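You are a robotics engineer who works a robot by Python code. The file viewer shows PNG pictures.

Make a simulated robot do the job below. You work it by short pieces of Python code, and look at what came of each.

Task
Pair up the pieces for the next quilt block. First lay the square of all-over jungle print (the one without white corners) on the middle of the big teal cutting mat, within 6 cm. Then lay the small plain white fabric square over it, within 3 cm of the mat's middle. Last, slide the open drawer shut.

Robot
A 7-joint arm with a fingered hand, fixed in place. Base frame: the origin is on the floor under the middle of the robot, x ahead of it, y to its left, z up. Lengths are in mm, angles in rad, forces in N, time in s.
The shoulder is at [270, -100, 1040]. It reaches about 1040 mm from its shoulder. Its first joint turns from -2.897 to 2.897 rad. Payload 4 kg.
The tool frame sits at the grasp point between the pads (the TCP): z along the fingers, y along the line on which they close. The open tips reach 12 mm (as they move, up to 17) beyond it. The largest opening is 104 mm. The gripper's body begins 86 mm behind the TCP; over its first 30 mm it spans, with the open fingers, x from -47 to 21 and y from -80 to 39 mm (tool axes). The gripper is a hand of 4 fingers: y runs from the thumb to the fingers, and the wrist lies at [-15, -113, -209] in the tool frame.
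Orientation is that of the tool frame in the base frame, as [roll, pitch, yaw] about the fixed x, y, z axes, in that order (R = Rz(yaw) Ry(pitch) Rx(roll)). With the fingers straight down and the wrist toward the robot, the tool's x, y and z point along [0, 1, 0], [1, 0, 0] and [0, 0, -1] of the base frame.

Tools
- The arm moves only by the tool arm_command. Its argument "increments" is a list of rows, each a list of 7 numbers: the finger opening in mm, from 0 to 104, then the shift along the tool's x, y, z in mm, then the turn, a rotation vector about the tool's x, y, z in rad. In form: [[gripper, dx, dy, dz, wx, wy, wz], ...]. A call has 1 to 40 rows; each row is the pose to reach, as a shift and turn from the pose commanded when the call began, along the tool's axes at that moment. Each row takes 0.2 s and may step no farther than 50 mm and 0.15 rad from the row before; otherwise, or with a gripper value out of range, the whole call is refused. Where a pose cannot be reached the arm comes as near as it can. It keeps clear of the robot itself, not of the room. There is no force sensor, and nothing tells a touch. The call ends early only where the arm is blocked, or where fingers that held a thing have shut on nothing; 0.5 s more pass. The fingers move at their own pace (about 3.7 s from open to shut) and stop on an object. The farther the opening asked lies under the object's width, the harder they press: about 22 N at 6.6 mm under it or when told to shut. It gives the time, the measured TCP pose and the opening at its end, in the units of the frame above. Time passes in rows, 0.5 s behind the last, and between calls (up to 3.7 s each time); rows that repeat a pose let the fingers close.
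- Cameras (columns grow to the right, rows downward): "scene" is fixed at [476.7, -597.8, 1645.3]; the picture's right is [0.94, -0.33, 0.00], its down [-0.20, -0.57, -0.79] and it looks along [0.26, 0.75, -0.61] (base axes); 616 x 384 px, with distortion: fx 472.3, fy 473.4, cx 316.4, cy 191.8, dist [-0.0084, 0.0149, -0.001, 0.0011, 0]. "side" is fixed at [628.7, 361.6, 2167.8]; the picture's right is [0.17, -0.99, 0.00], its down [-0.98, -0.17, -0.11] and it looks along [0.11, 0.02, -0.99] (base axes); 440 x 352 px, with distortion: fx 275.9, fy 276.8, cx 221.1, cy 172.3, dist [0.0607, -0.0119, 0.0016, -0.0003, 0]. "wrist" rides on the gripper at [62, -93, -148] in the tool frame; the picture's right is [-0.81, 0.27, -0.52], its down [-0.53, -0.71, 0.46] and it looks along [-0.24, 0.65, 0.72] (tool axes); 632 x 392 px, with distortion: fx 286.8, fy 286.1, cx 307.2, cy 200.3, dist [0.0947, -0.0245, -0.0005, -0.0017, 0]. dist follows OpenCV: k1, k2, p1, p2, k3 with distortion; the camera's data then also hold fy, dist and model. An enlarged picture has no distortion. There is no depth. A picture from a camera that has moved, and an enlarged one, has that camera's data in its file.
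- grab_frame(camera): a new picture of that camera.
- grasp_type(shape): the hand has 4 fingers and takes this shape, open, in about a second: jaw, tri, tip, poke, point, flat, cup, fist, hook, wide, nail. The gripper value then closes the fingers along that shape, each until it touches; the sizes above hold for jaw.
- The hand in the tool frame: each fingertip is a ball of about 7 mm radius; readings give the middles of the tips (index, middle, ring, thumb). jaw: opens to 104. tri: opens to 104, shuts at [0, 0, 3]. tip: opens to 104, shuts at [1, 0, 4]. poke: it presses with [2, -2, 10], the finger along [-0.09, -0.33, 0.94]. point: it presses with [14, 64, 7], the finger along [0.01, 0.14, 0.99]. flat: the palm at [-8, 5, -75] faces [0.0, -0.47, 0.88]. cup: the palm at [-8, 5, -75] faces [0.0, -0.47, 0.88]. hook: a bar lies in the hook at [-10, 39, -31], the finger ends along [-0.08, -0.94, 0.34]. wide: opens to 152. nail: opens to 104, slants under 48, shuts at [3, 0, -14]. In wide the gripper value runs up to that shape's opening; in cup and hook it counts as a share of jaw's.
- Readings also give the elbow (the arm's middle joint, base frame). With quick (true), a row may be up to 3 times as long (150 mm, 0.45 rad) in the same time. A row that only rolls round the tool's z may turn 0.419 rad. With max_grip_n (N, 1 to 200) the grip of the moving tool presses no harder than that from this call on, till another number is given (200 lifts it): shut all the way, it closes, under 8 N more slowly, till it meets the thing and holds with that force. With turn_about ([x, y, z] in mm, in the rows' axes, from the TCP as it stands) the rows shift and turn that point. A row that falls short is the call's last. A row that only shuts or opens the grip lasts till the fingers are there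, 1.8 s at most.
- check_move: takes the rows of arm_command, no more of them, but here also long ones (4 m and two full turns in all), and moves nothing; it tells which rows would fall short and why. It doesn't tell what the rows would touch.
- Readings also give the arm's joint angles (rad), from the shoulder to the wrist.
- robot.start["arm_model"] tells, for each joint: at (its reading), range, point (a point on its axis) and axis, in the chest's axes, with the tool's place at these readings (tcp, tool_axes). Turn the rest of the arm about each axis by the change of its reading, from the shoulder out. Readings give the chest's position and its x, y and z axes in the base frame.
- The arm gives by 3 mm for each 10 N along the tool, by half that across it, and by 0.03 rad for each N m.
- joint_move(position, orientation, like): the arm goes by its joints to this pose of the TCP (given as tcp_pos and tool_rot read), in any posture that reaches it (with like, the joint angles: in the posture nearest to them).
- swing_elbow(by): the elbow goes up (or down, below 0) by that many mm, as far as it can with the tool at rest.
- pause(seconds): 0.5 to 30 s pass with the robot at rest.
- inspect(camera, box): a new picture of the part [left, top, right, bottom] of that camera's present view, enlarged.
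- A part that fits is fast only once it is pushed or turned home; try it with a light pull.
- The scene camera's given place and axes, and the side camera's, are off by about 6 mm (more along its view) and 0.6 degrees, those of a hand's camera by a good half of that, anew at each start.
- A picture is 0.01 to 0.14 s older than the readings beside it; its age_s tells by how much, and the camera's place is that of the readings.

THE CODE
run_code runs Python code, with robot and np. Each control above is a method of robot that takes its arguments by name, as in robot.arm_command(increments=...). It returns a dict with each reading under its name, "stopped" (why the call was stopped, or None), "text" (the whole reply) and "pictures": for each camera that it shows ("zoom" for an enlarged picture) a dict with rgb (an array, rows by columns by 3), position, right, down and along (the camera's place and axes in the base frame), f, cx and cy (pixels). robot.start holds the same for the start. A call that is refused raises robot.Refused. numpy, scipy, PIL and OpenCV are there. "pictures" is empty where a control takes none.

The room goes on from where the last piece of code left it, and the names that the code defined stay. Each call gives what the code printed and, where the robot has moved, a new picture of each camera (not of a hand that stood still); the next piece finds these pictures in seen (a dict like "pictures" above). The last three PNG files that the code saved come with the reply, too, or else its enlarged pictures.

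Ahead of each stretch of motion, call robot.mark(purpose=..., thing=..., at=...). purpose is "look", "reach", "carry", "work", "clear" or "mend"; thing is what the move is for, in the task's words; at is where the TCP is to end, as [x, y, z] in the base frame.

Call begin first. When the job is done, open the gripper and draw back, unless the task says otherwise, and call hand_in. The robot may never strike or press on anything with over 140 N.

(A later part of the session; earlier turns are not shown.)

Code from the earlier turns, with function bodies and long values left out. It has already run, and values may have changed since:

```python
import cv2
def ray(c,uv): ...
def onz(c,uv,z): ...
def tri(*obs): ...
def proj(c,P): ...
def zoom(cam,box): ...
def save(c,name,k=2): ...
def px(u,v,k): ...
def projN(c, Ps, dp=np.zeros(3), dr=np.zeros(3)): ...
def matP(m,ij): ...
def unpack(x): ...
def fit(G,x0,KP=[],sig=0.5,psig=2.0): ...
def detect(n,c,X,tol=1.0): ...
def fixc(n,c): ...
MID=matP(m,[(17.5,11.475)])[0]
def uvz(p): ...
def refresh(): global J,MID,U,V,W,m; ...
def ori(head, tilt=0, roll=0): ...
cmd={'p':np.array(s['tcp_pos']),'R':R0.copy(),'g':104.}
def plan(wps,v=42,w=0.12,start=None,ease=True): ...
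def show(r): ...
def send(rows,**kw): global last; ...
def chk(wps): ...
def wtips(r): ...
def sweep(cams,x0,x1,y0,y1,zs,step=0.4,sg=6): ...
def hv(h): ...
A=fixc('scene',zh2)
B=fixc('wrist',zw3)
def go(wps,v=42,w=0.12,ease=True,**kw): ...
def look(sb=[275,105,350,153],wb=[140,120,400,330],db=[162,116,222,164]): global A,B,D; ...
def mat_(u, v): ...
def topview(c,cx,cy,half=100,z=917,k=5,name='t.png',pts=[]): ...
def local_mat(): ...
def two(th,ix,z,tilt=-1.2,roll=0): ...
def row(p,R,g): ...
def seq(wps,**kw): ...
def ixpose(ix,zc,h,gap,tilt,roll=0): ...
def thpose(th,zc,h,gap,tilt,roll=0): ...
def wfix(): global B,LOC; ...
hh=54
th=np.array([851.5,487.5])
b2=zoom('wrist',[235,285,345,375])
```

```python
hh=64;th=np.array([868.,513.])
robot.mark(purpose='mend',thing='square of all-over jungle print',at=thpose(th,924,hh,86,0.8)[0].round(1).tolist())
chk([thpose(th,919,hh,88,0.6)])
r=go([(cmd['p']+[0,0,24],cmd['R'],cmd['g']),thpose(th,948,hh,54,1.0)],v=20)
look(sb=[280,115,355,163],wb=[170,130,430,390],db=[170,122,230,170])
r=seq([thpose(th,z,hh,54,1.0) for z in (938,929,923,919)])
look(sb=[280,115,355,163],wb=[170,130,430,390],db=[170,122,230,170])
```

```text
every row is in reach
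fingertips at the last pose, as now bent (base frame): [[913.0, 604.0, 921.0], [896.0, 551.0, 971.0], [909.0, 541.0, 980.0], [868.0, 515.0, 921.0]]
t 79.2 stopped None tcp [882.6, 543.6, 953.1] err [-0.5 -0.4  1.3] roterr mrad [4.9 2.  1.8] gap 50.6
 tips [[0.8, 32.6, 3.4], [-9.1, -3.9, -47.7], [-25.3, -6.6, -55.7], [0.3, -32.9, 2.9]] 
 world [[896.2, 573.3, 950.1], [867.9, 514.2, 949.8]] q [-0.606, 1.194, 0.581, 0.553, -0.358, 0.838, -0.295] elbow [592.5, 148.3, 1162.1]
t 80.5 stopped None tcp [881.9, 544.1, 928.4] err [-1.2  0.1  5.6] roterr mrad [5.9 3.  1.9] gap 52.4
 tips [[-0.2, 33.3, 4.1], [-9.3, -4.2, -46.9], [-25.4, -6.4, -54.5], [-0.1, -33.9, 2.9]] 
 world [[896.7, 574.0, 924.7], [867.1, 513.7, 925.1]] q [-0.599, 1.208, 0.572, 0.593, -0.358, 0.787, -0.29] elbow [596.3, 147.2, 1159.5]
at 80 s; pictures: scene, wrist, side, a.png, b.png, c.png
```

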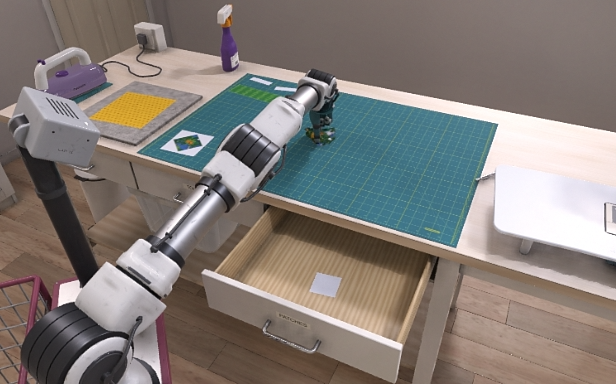

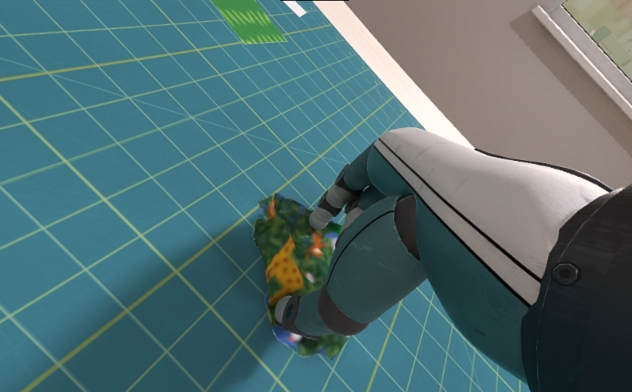

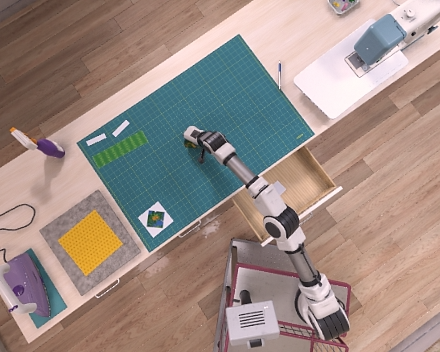

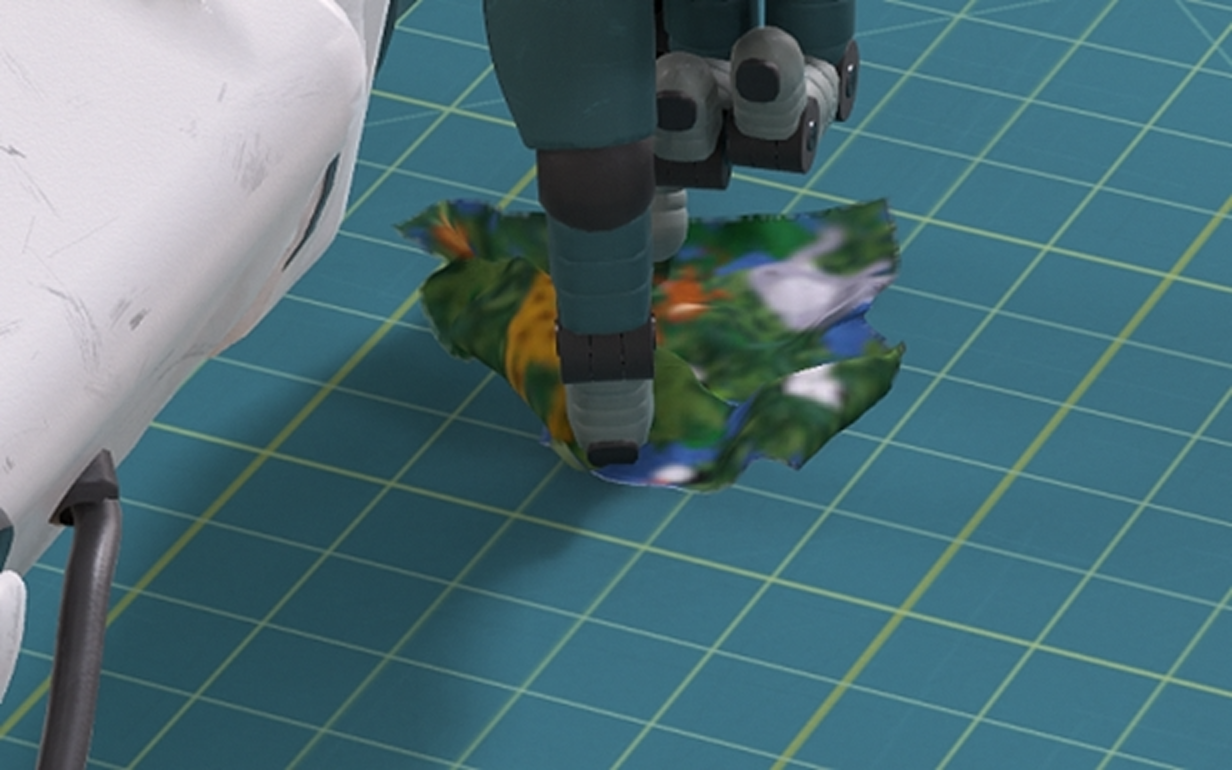

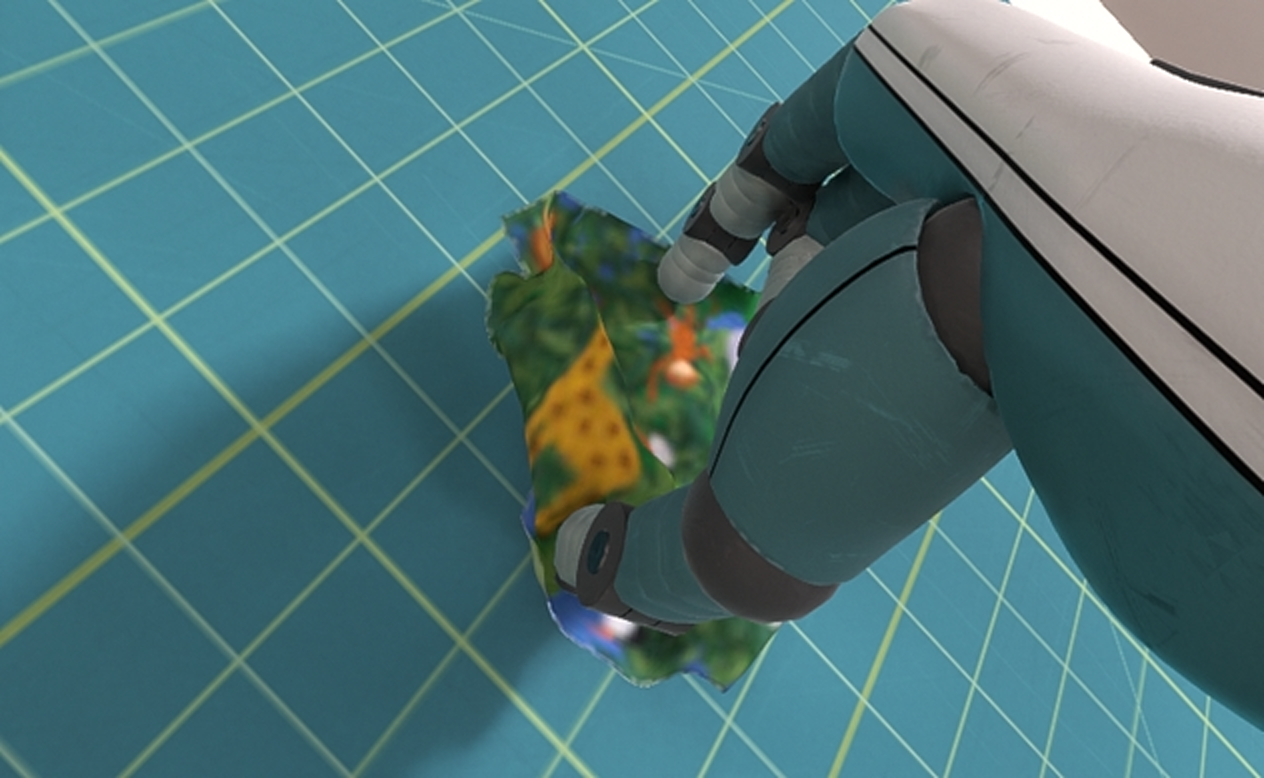

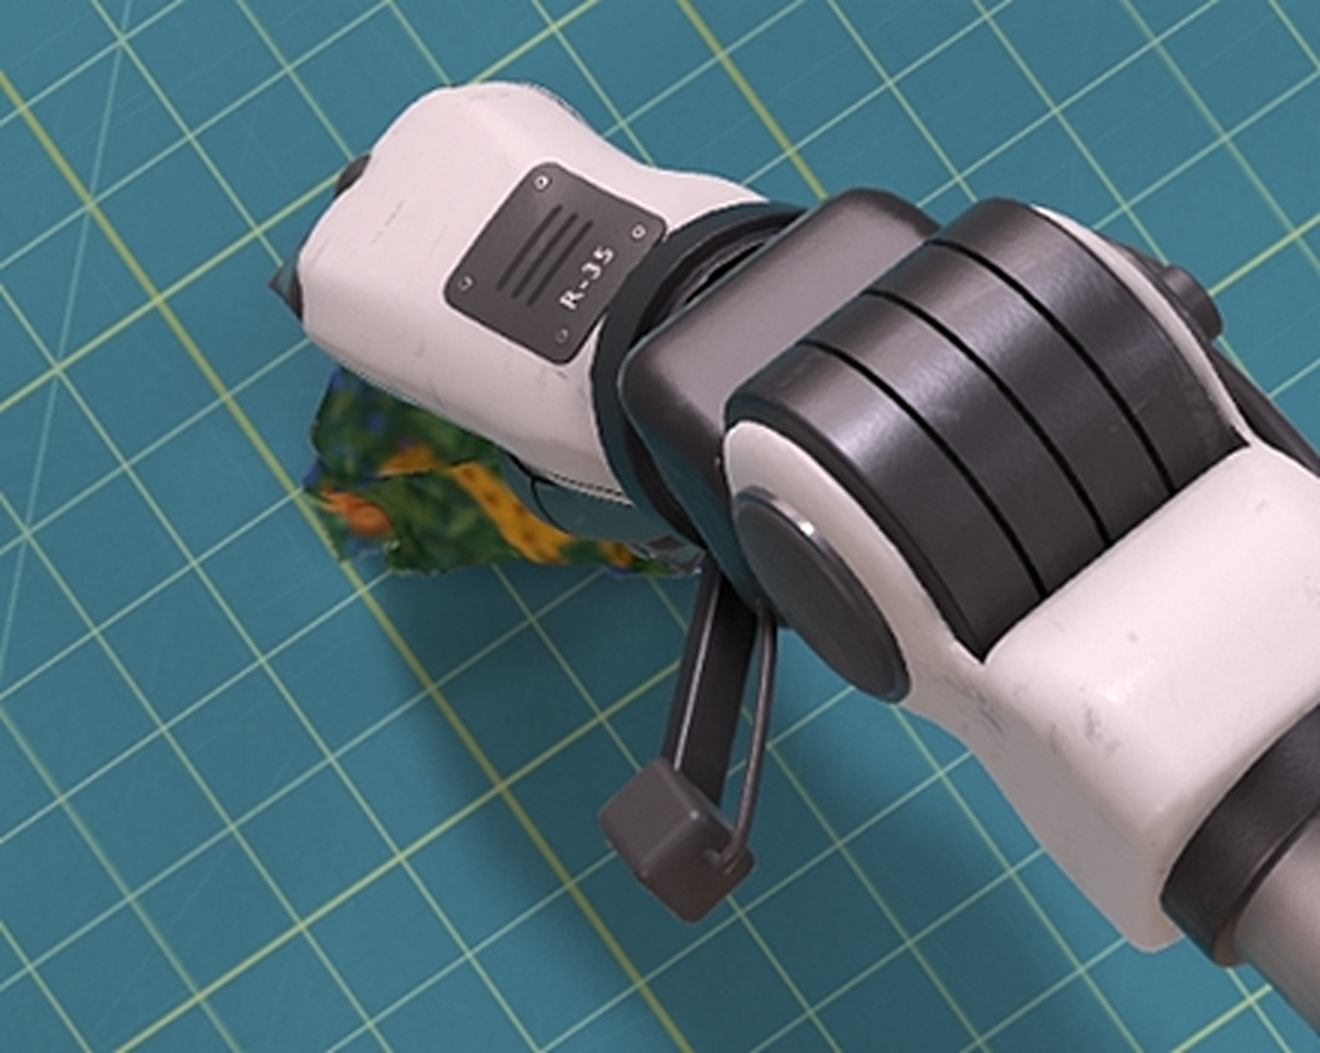

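```python
r=seq([thpose(th+hv(hh)[:2]*.2*k,918.7,hh,54+3.6*k,1.3) for k in range(1,5)])
look(sb=[280,115,355,163],wb=[170,130,430,390],db=[170,122,230,170])
```

```text
t 81.8 stopped None tcp [885.7, 550.5, 927.9] err [-0.9 -0.6  5.1] roterr mrad [5.1 1.9 3.8] gap 72.0
 tips [[-0.7, 41.0, 4.0], [-9.3, -4.2, -46.9], [-25.4, -6.4, -54.5], [0.0, -45.4, 3.0]] 
 world [[904.5, 587.0, 924.6], [865.7, 509.8, 924.1]] q [-0.621, 1.244, 0.572, 0.51, -0.358, 0.82, -0.302] elbow [592.5, 158.6, 1146.5]
at 83 s; pictures: scene, wrist, side, a.png, b.png, c.png
```

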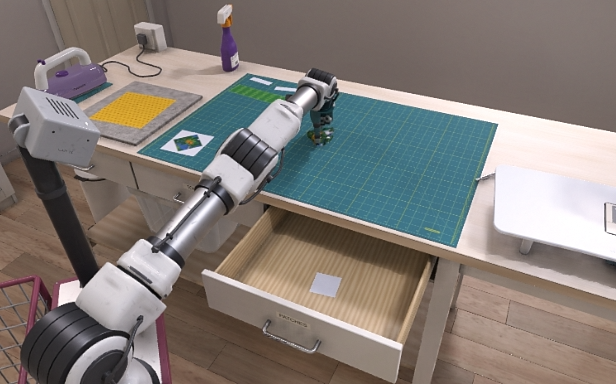

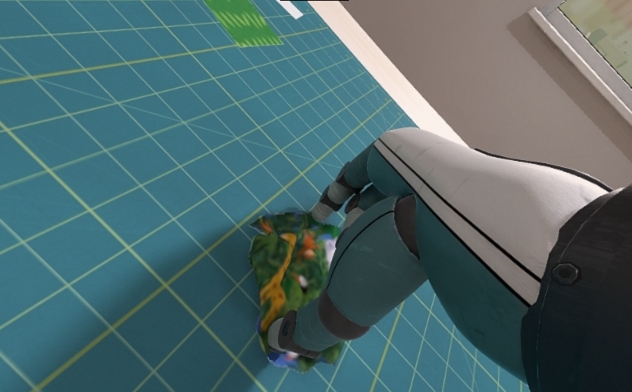

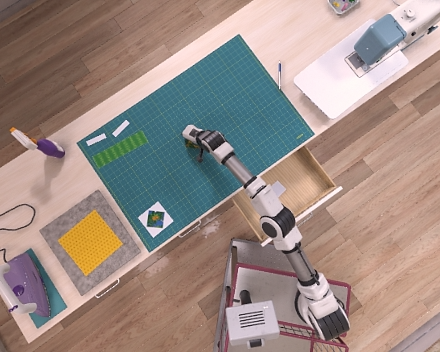

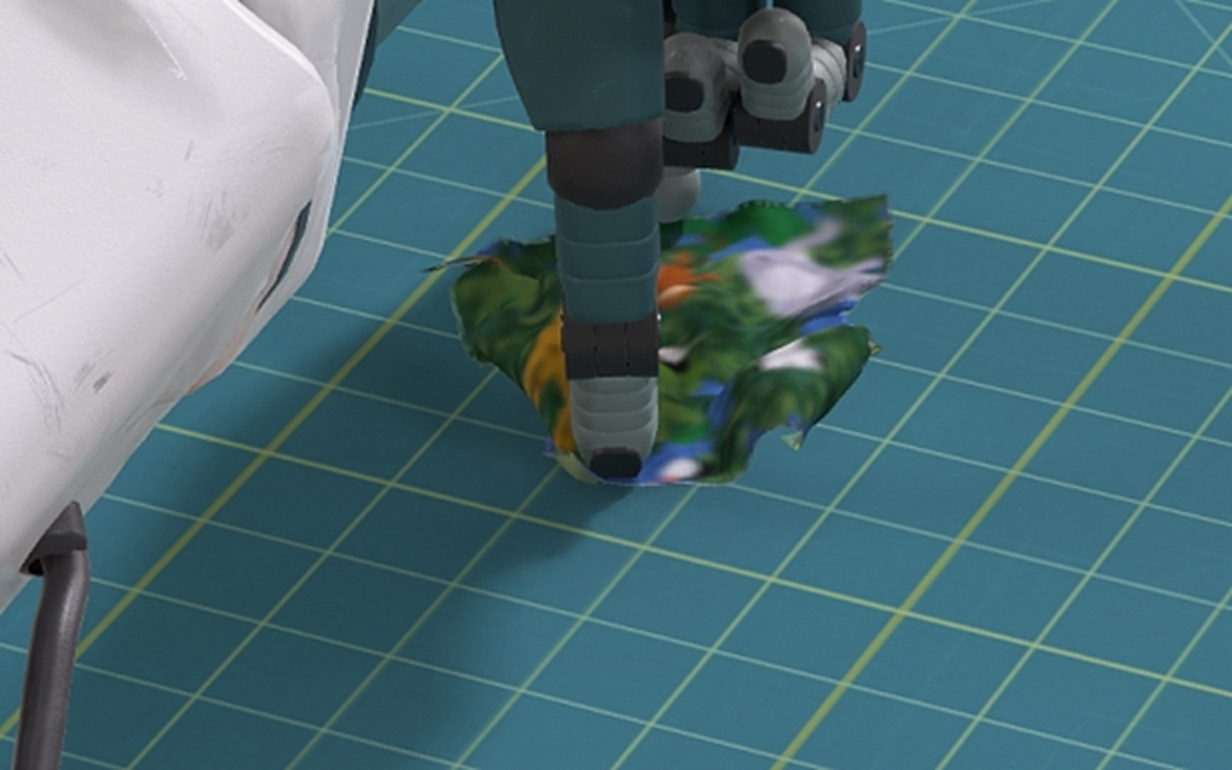

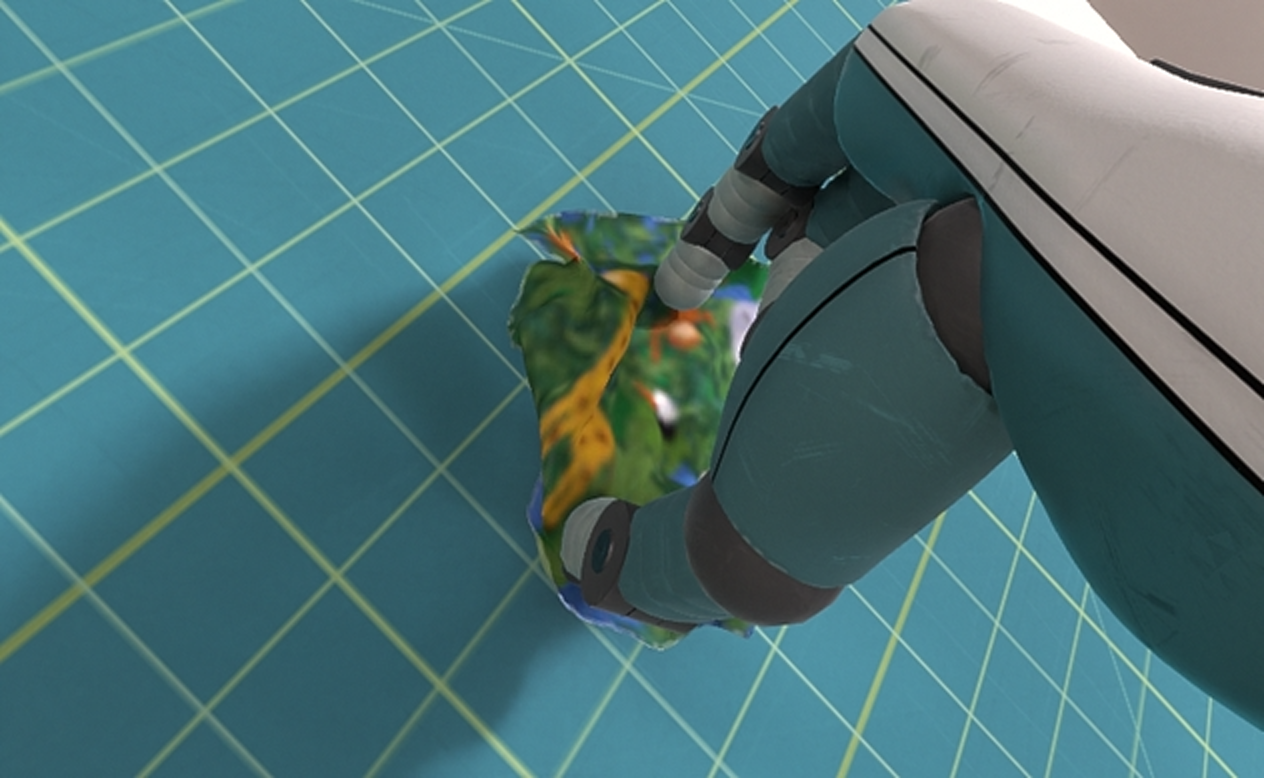

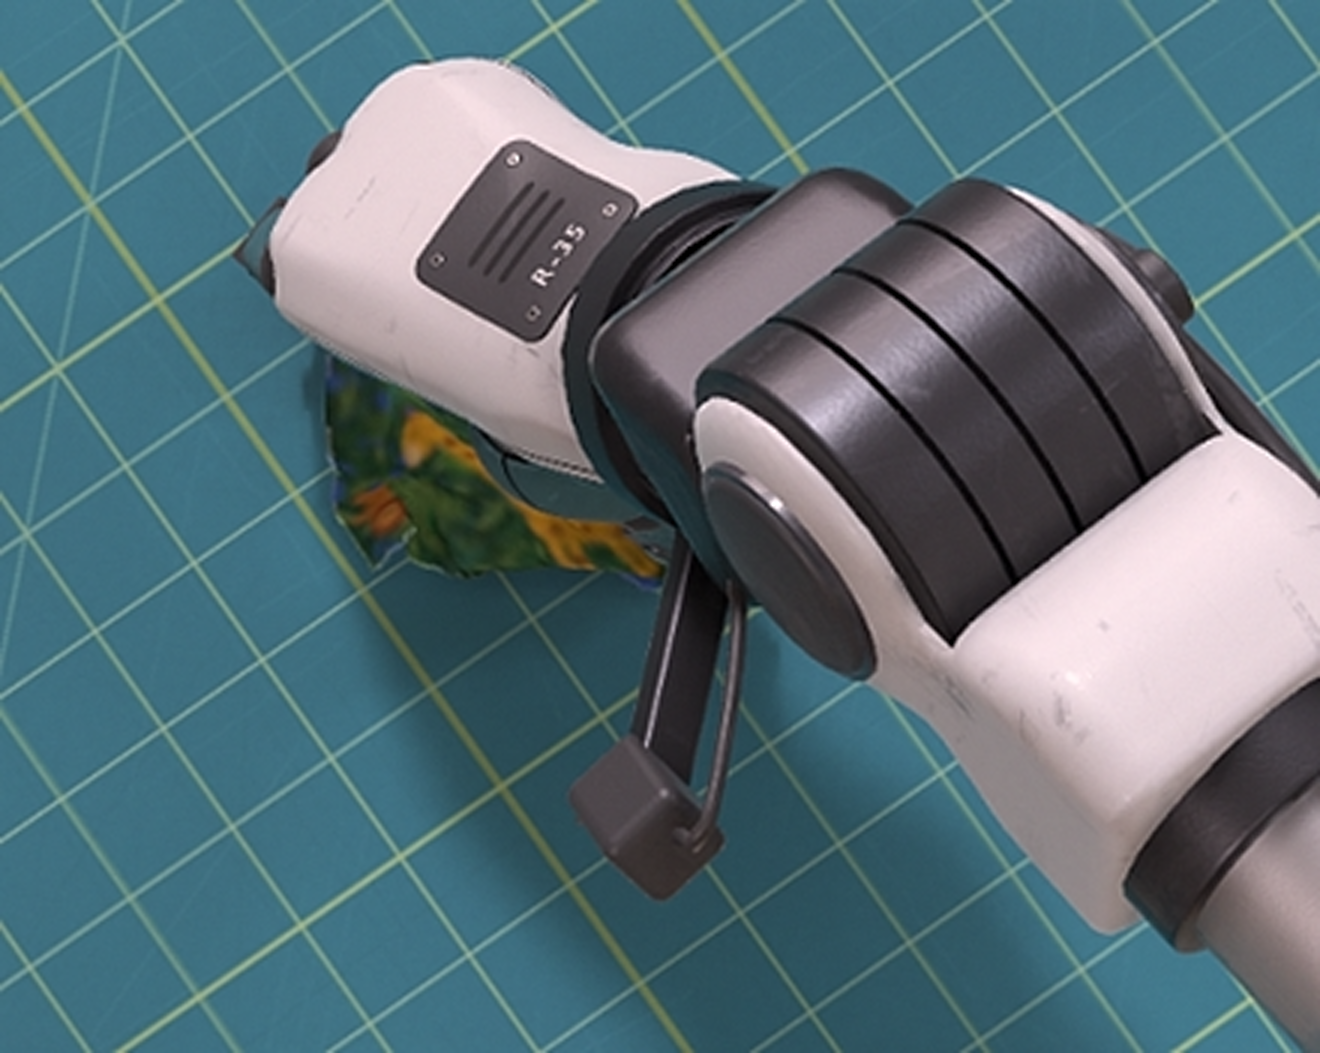

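```python
look(sb=[280,115,355,163],wb=[170,130,430,390],db=[170,122,230,170])
print(robot.check_move(increments=[[cmd['g'],0,0,0,0,0,0]])['text'])
```

```text
every row is in reach
fingertips at the last pose, as now bent (base frame): [[904.0, 588.0, 921.0], [892.0, 542.0, 971.0], [905.0, 532.0, 980.0], [865.0, 509.0, 920.0]]
at 83 s; pictures: scene, wrist, side, a.png, b.png, c.png
```

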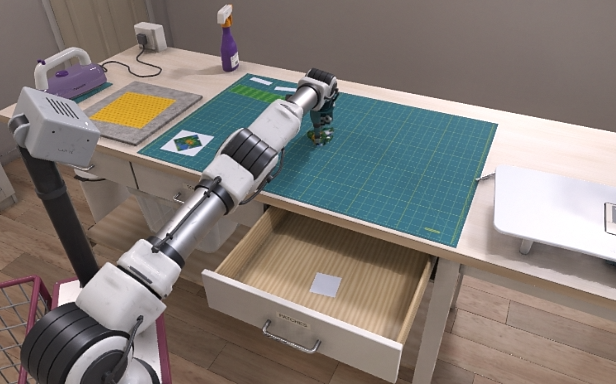

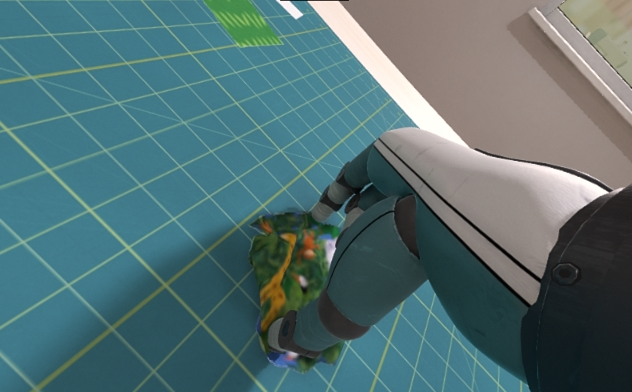

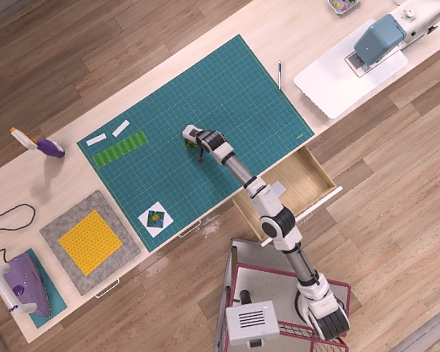

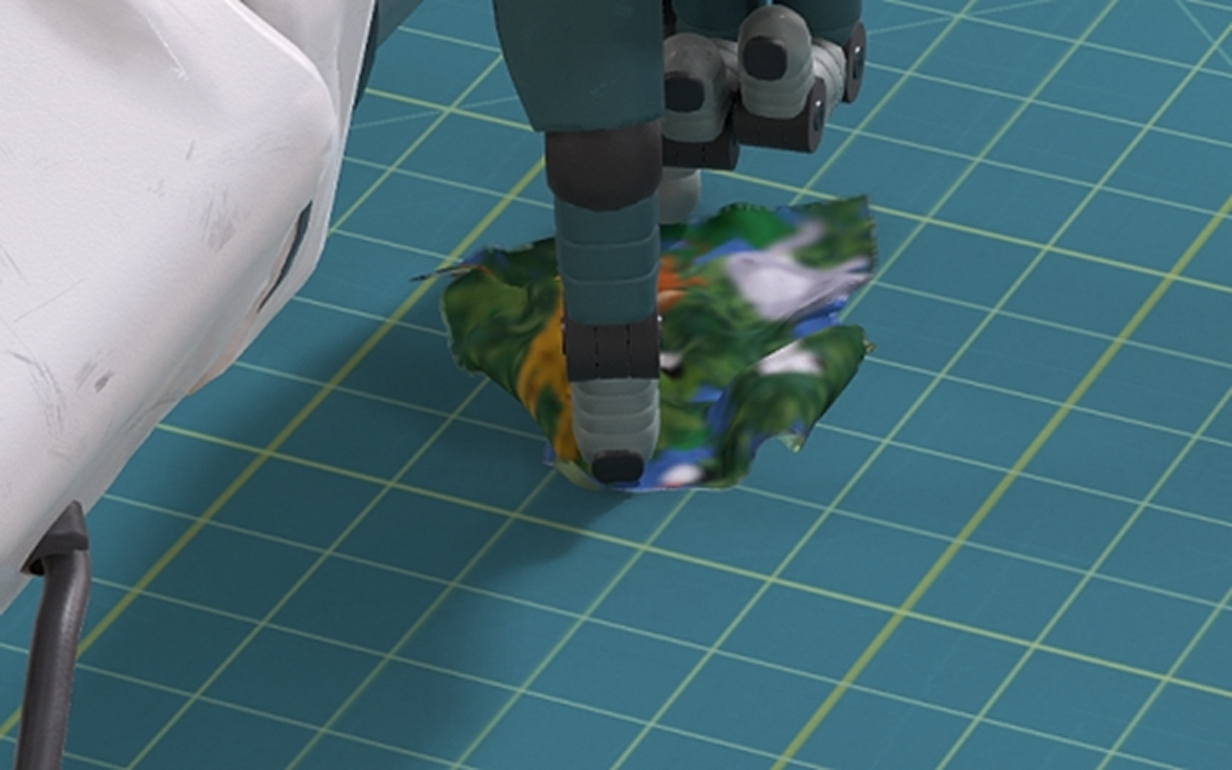

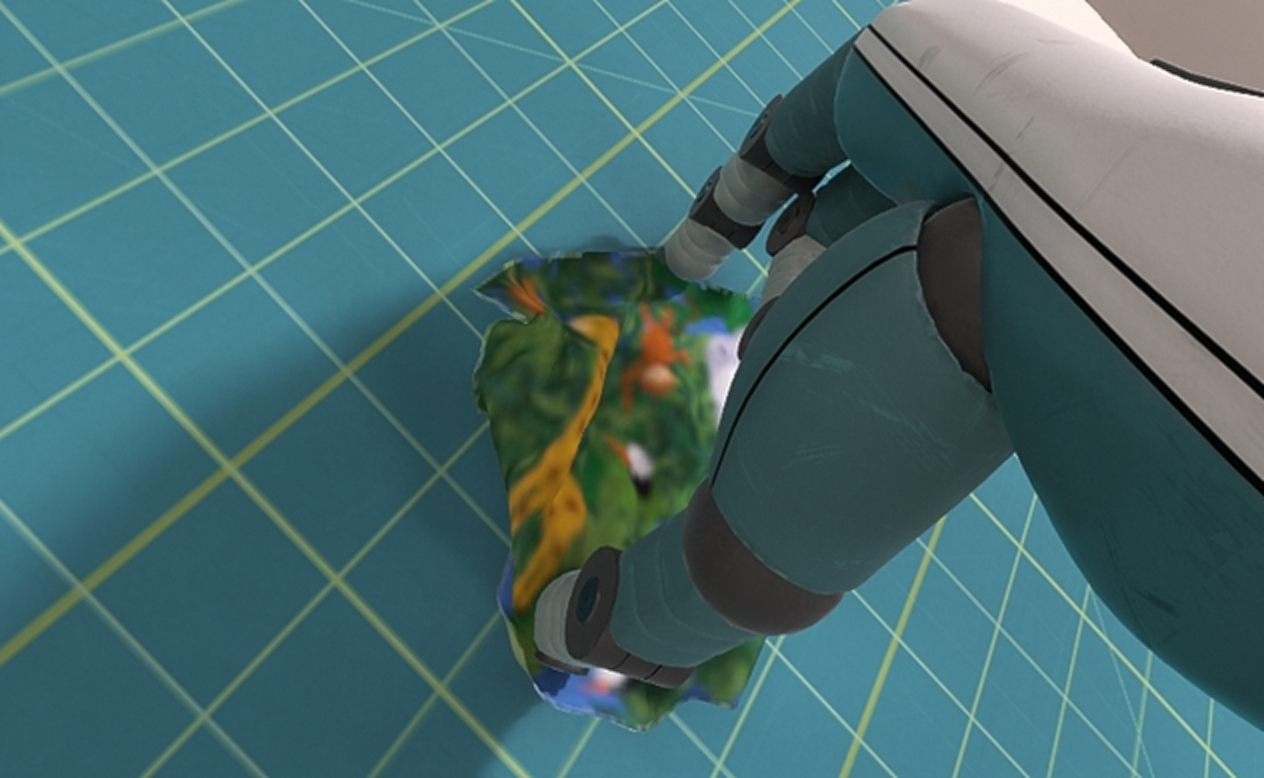

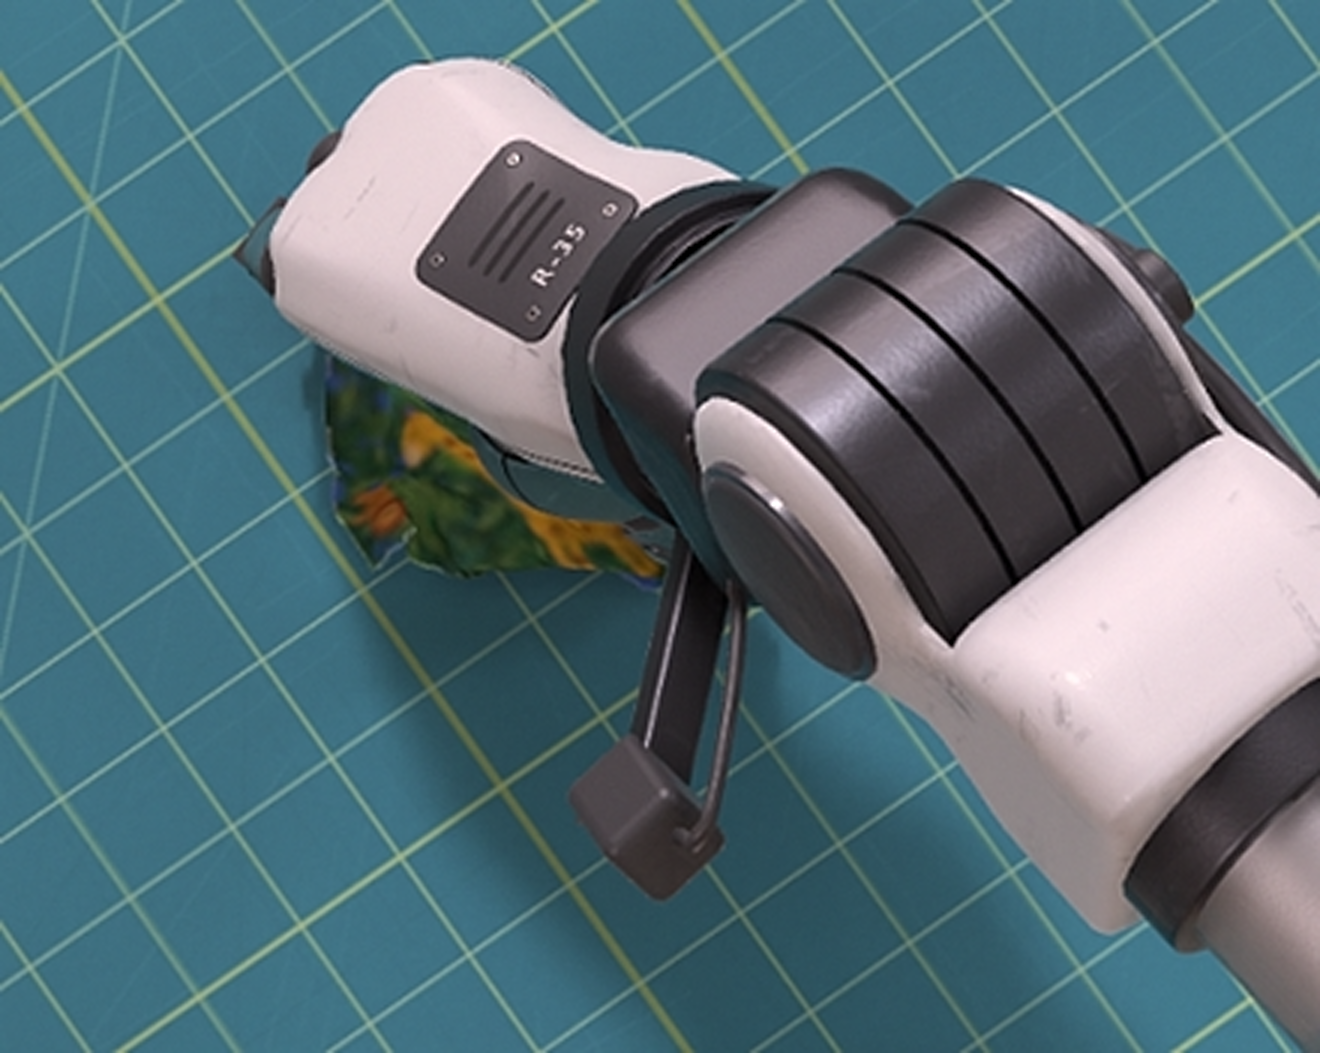

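```python
robot.mark(purpose='clear',thing='square of all-over jungle print',at=[795,470,990])
r=go([(cmd['p']+[0,0,25],cmd['R'],cmd['g']),(np.array([795,470,990.]),ori(45,0),60)],v=30,max_grip_n=200)
look(sb=[280,110,355,158],wb=[170,100,430,330],db=[168,117,228,165])
topview(D,890,540,half=80,k=6,name='t.png',pts=[MID])
```

```text
t 85.3 stopped None tcp [792.9, 468.5, 991.4] err [-2.1 -1.5  1.4] roterr mrad [-0.6 -3.   5.2] gap 60.5
 tips [[0.3, 37.1, 4.2], [-9.3, -4.2, -46.9], [-25.2, -7.6, -56.1], [0.8, -38.1, 3.0]] 
 world [[819.1, 494.8, 987.2], [765.3, 442.3, 988.4]] q [-0.632, 0.719, 0.305, 1.34, -0.463, 0.487, 0.358] elbow [510.9, 93.0, 1334.3]
at 85 s; pictures: scene, wrist, side, b.png, c.png, t.png
```

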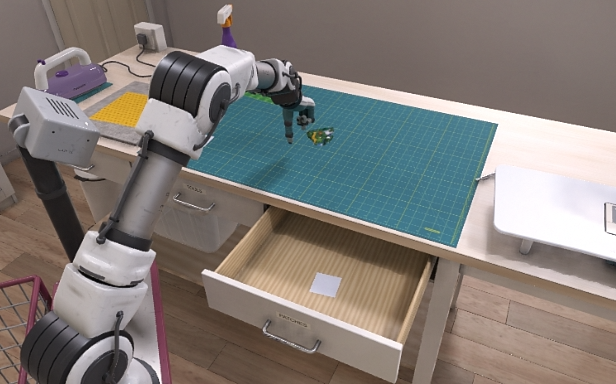

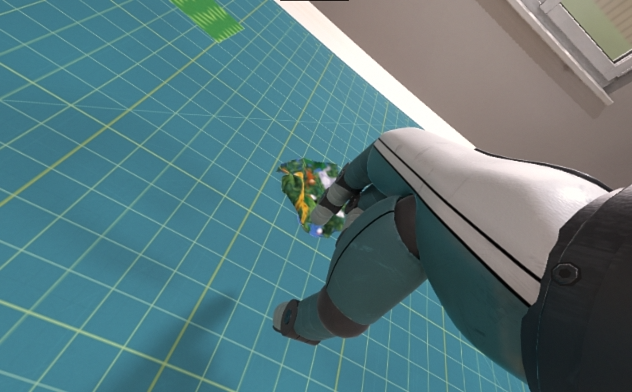

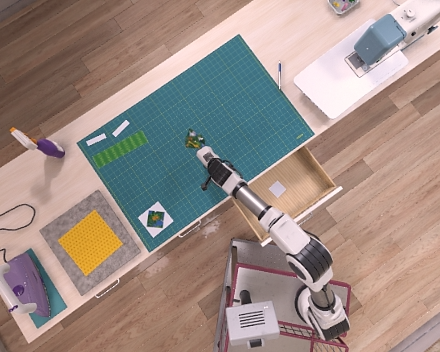

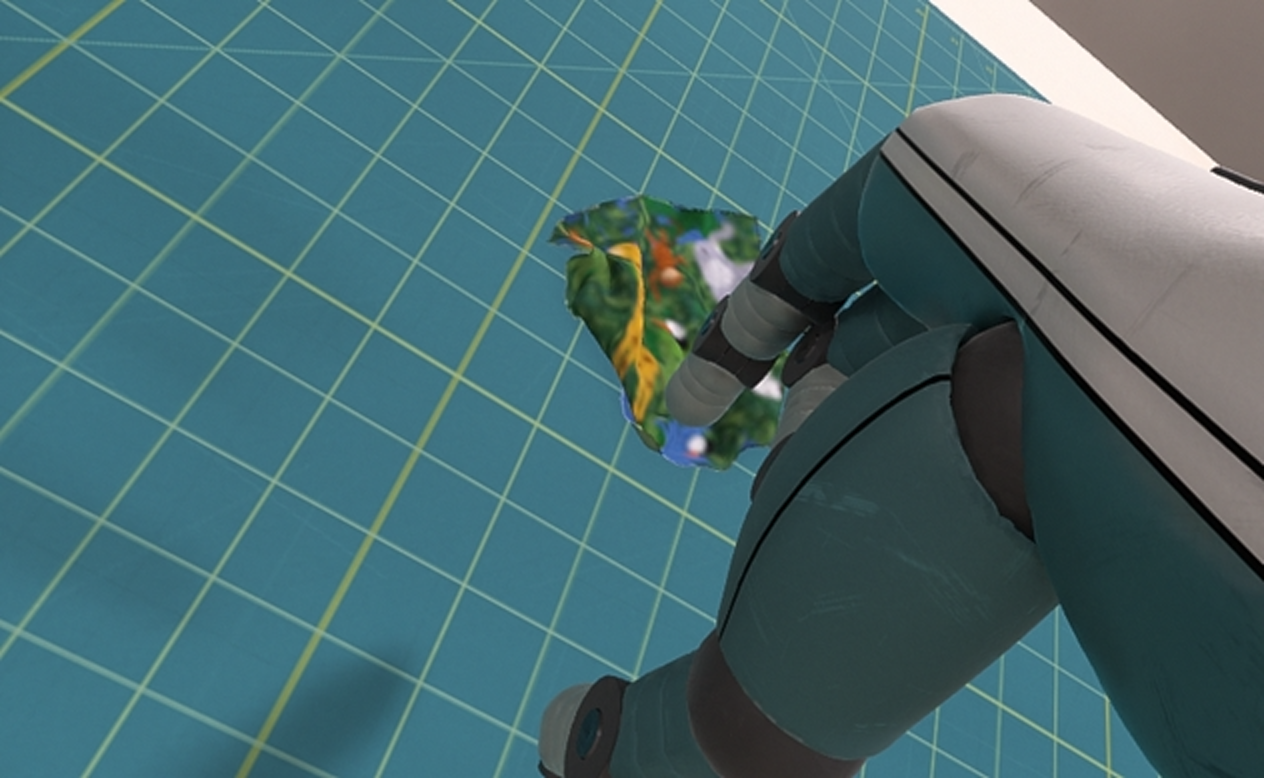

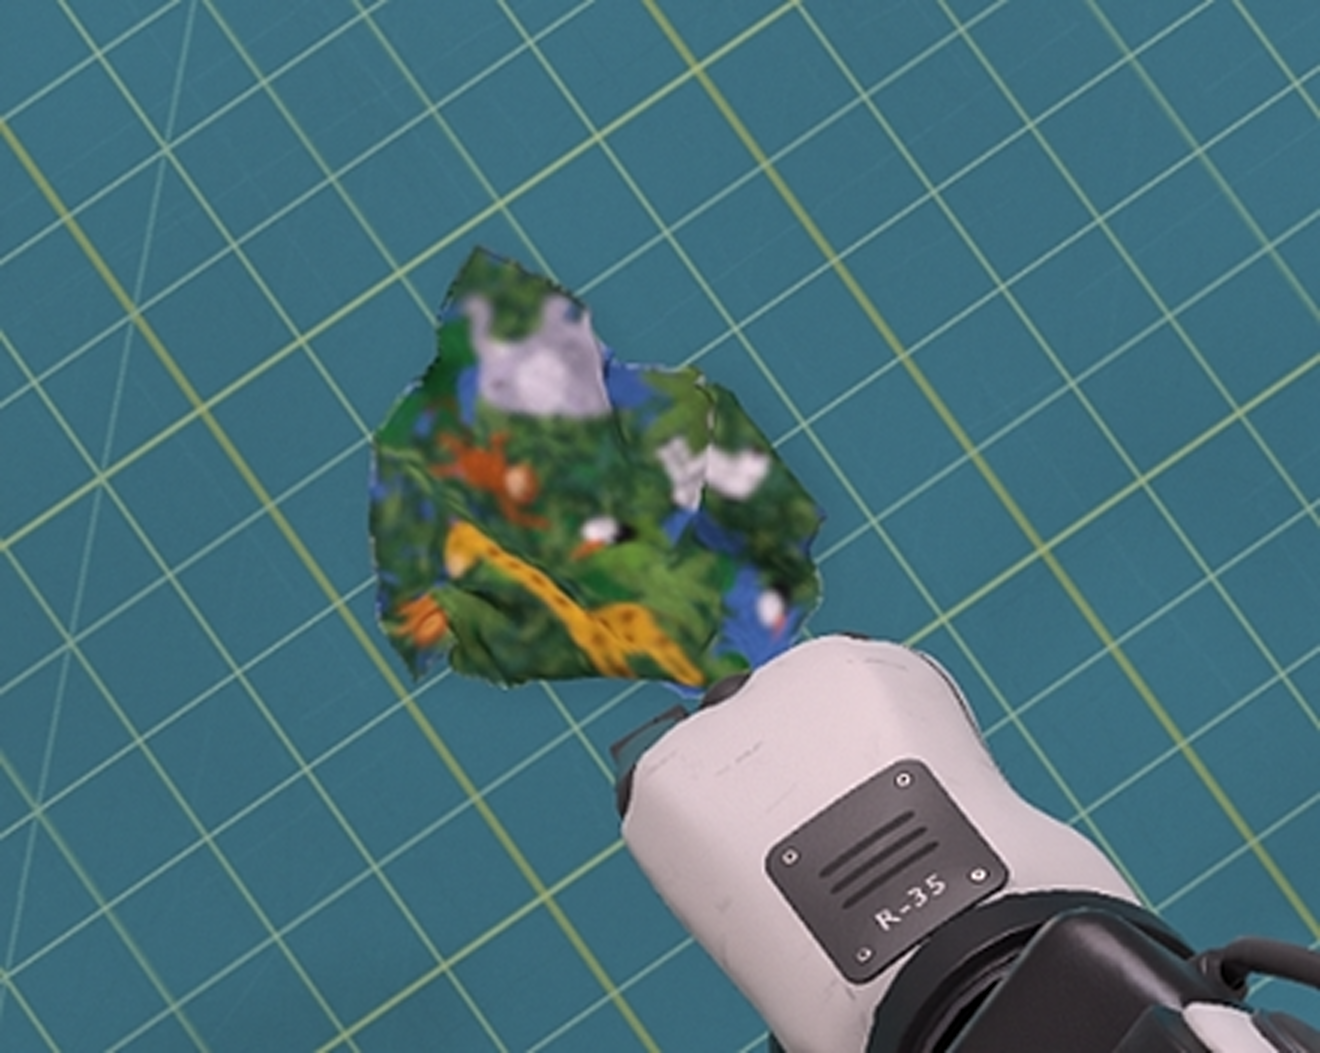

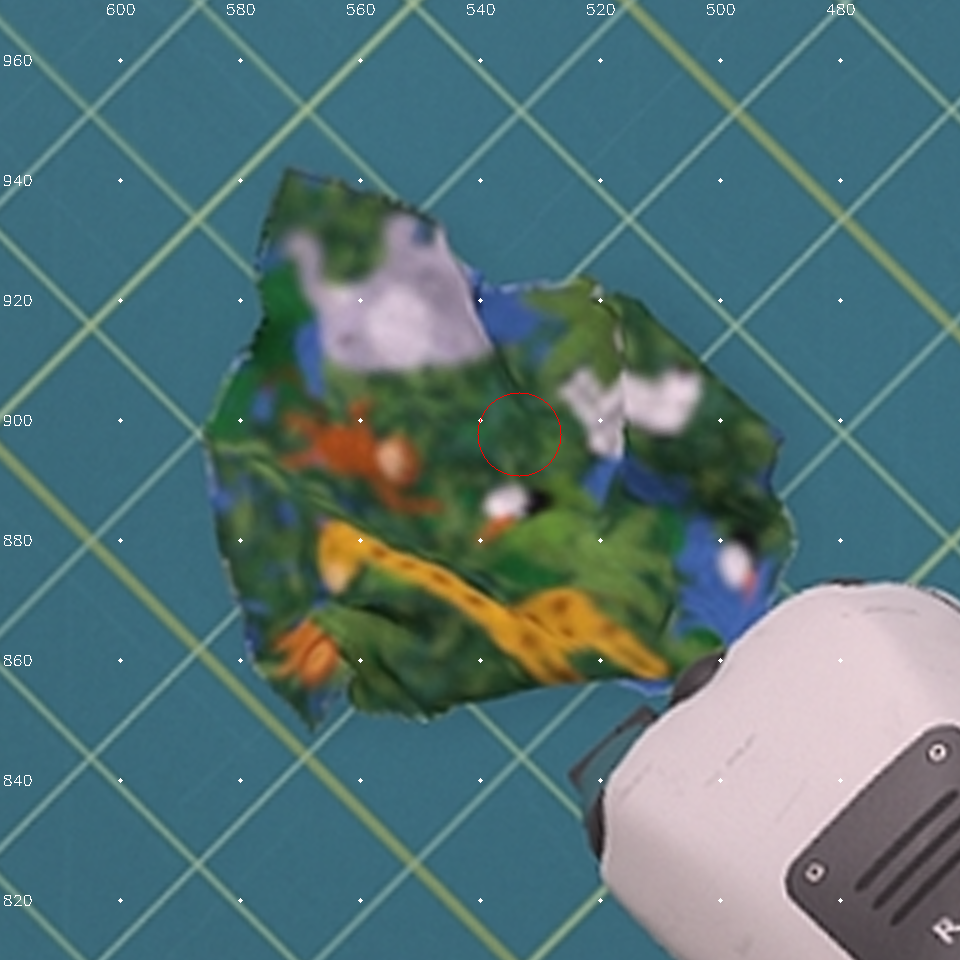

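```python
a2=zoom('scene',[298,120,344,149]);save(a2,'a.png',2);A2=fixc('scene',a2)
d2=zoom('side',[180,125,212,151]);save(d2,'c.png',3);D2=fixc('side',d2)
xs,ys,Hh,S,ims=sweep([D,A],835,955,475,600,np.arange(912,942,.5),sg=7)
col=cv2.applyColorMap(((Hh-912)/30*255).astype(np.uint8),cv2.COLORMAP_JET)[...,::-1].copy();col[S<.5]=0
save(np.hstack([ims[0],col]),'t.png',2)
```

```text
at 85 s; pictures: a.png, c.png, t.png
```

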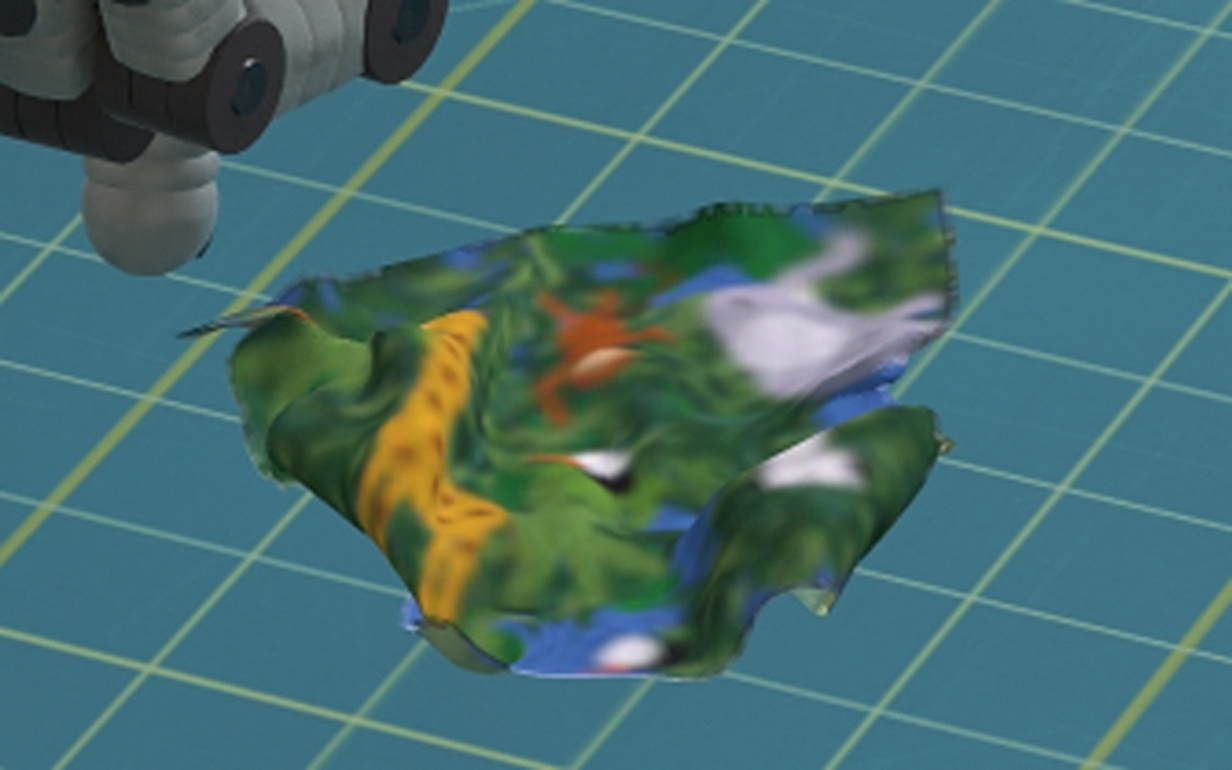

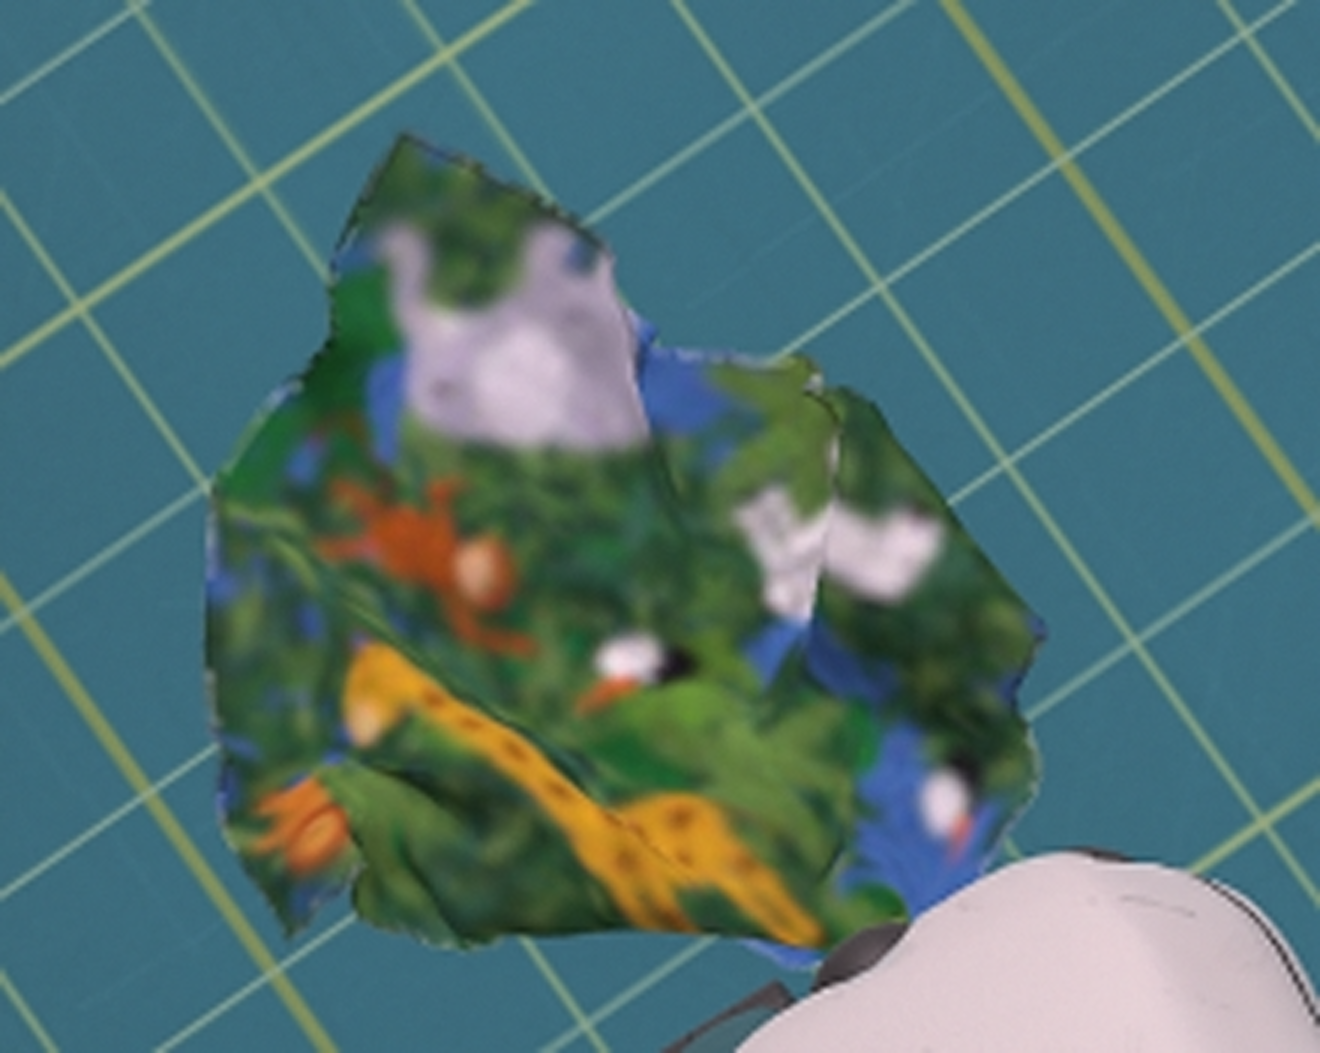

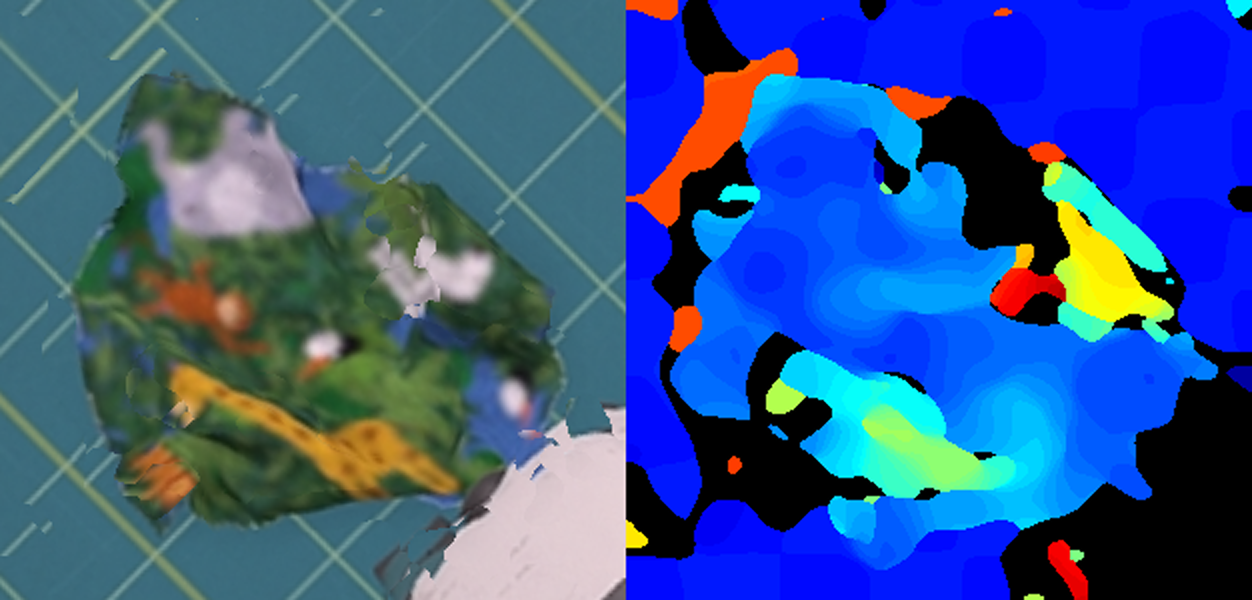

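```python
print('j1',*tri((A2,px(178,335,2)),(D2,px(290,938,3))),'zebra head',*tri((A2,px(850,470,2)),(D2,px(925,535,3))),'j3ish',*tri((A2,px(835,590,2)),(D2,px(1043,632,3))),'j2',*tri((A2,px(940,190,2)),(D2,px(403,133,3))))
OFF=np.array([0,0,0.])
th=(900,502);ix=(852,567)
robot.mark(purpose='mend',thing='square of all-over jungle print',at=two(th,ix,926)[0].round(1).tolist())
chk([two(th,ix,960,0.5,-25),two(th,ix,922,0.5,-25),two((910,489),(838,583),921,0.5,-25)])
r=go([(np.array([850,515,985.]),ori(100,0.3,-18),66),two(th,ix,958,0.5,-25)],v=30,w=.135)
look(sb=[280,110,355,158],wb=[170,130,430,390],db=[168,117,228,165])
```

```text
j1 [846.7 566.3 925.5] [0.5, 0.5] zebra head [903.2 503.1 931.9] [0.8, 0.8] j3ish [895.7 488.6 926.5] [1.0, 1.0] j2 [940.7 571.  922.7] [0.4, 0.4]
every row is in reach
fingertips at the last pose, as now bent (base frame): [[852.0, 566.0, 919.0], [866.0, 525.0, 969.0], [877.0, 529.0, 984.0], [896.0, 506.0, 919.0]]
t 88.4 stopped None tcp [875.3, 534.3, 960.0] err [-0.7 -0.2  2. ] roterr mrad [-0.6 -1.7 -1.5] gap 68.4
 tips [[0.0, 39.9, 3.7], [-9.3, -4.2, -46.9], [-25.2, -7.6, -56.1], [0.3, -40.6, 2.6]] 
 world [[852.8, 567.3, 957.0], [900.1, 502.2, 957.2]] q [-0.48, 1.323, 1.124, 0.471, -0.469, 1.087, -1.595] elbow [619.7, 124.7, 1127.2]
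at 88 s; pictures: scene, wrist, side, a.png, b.png, c.png
```

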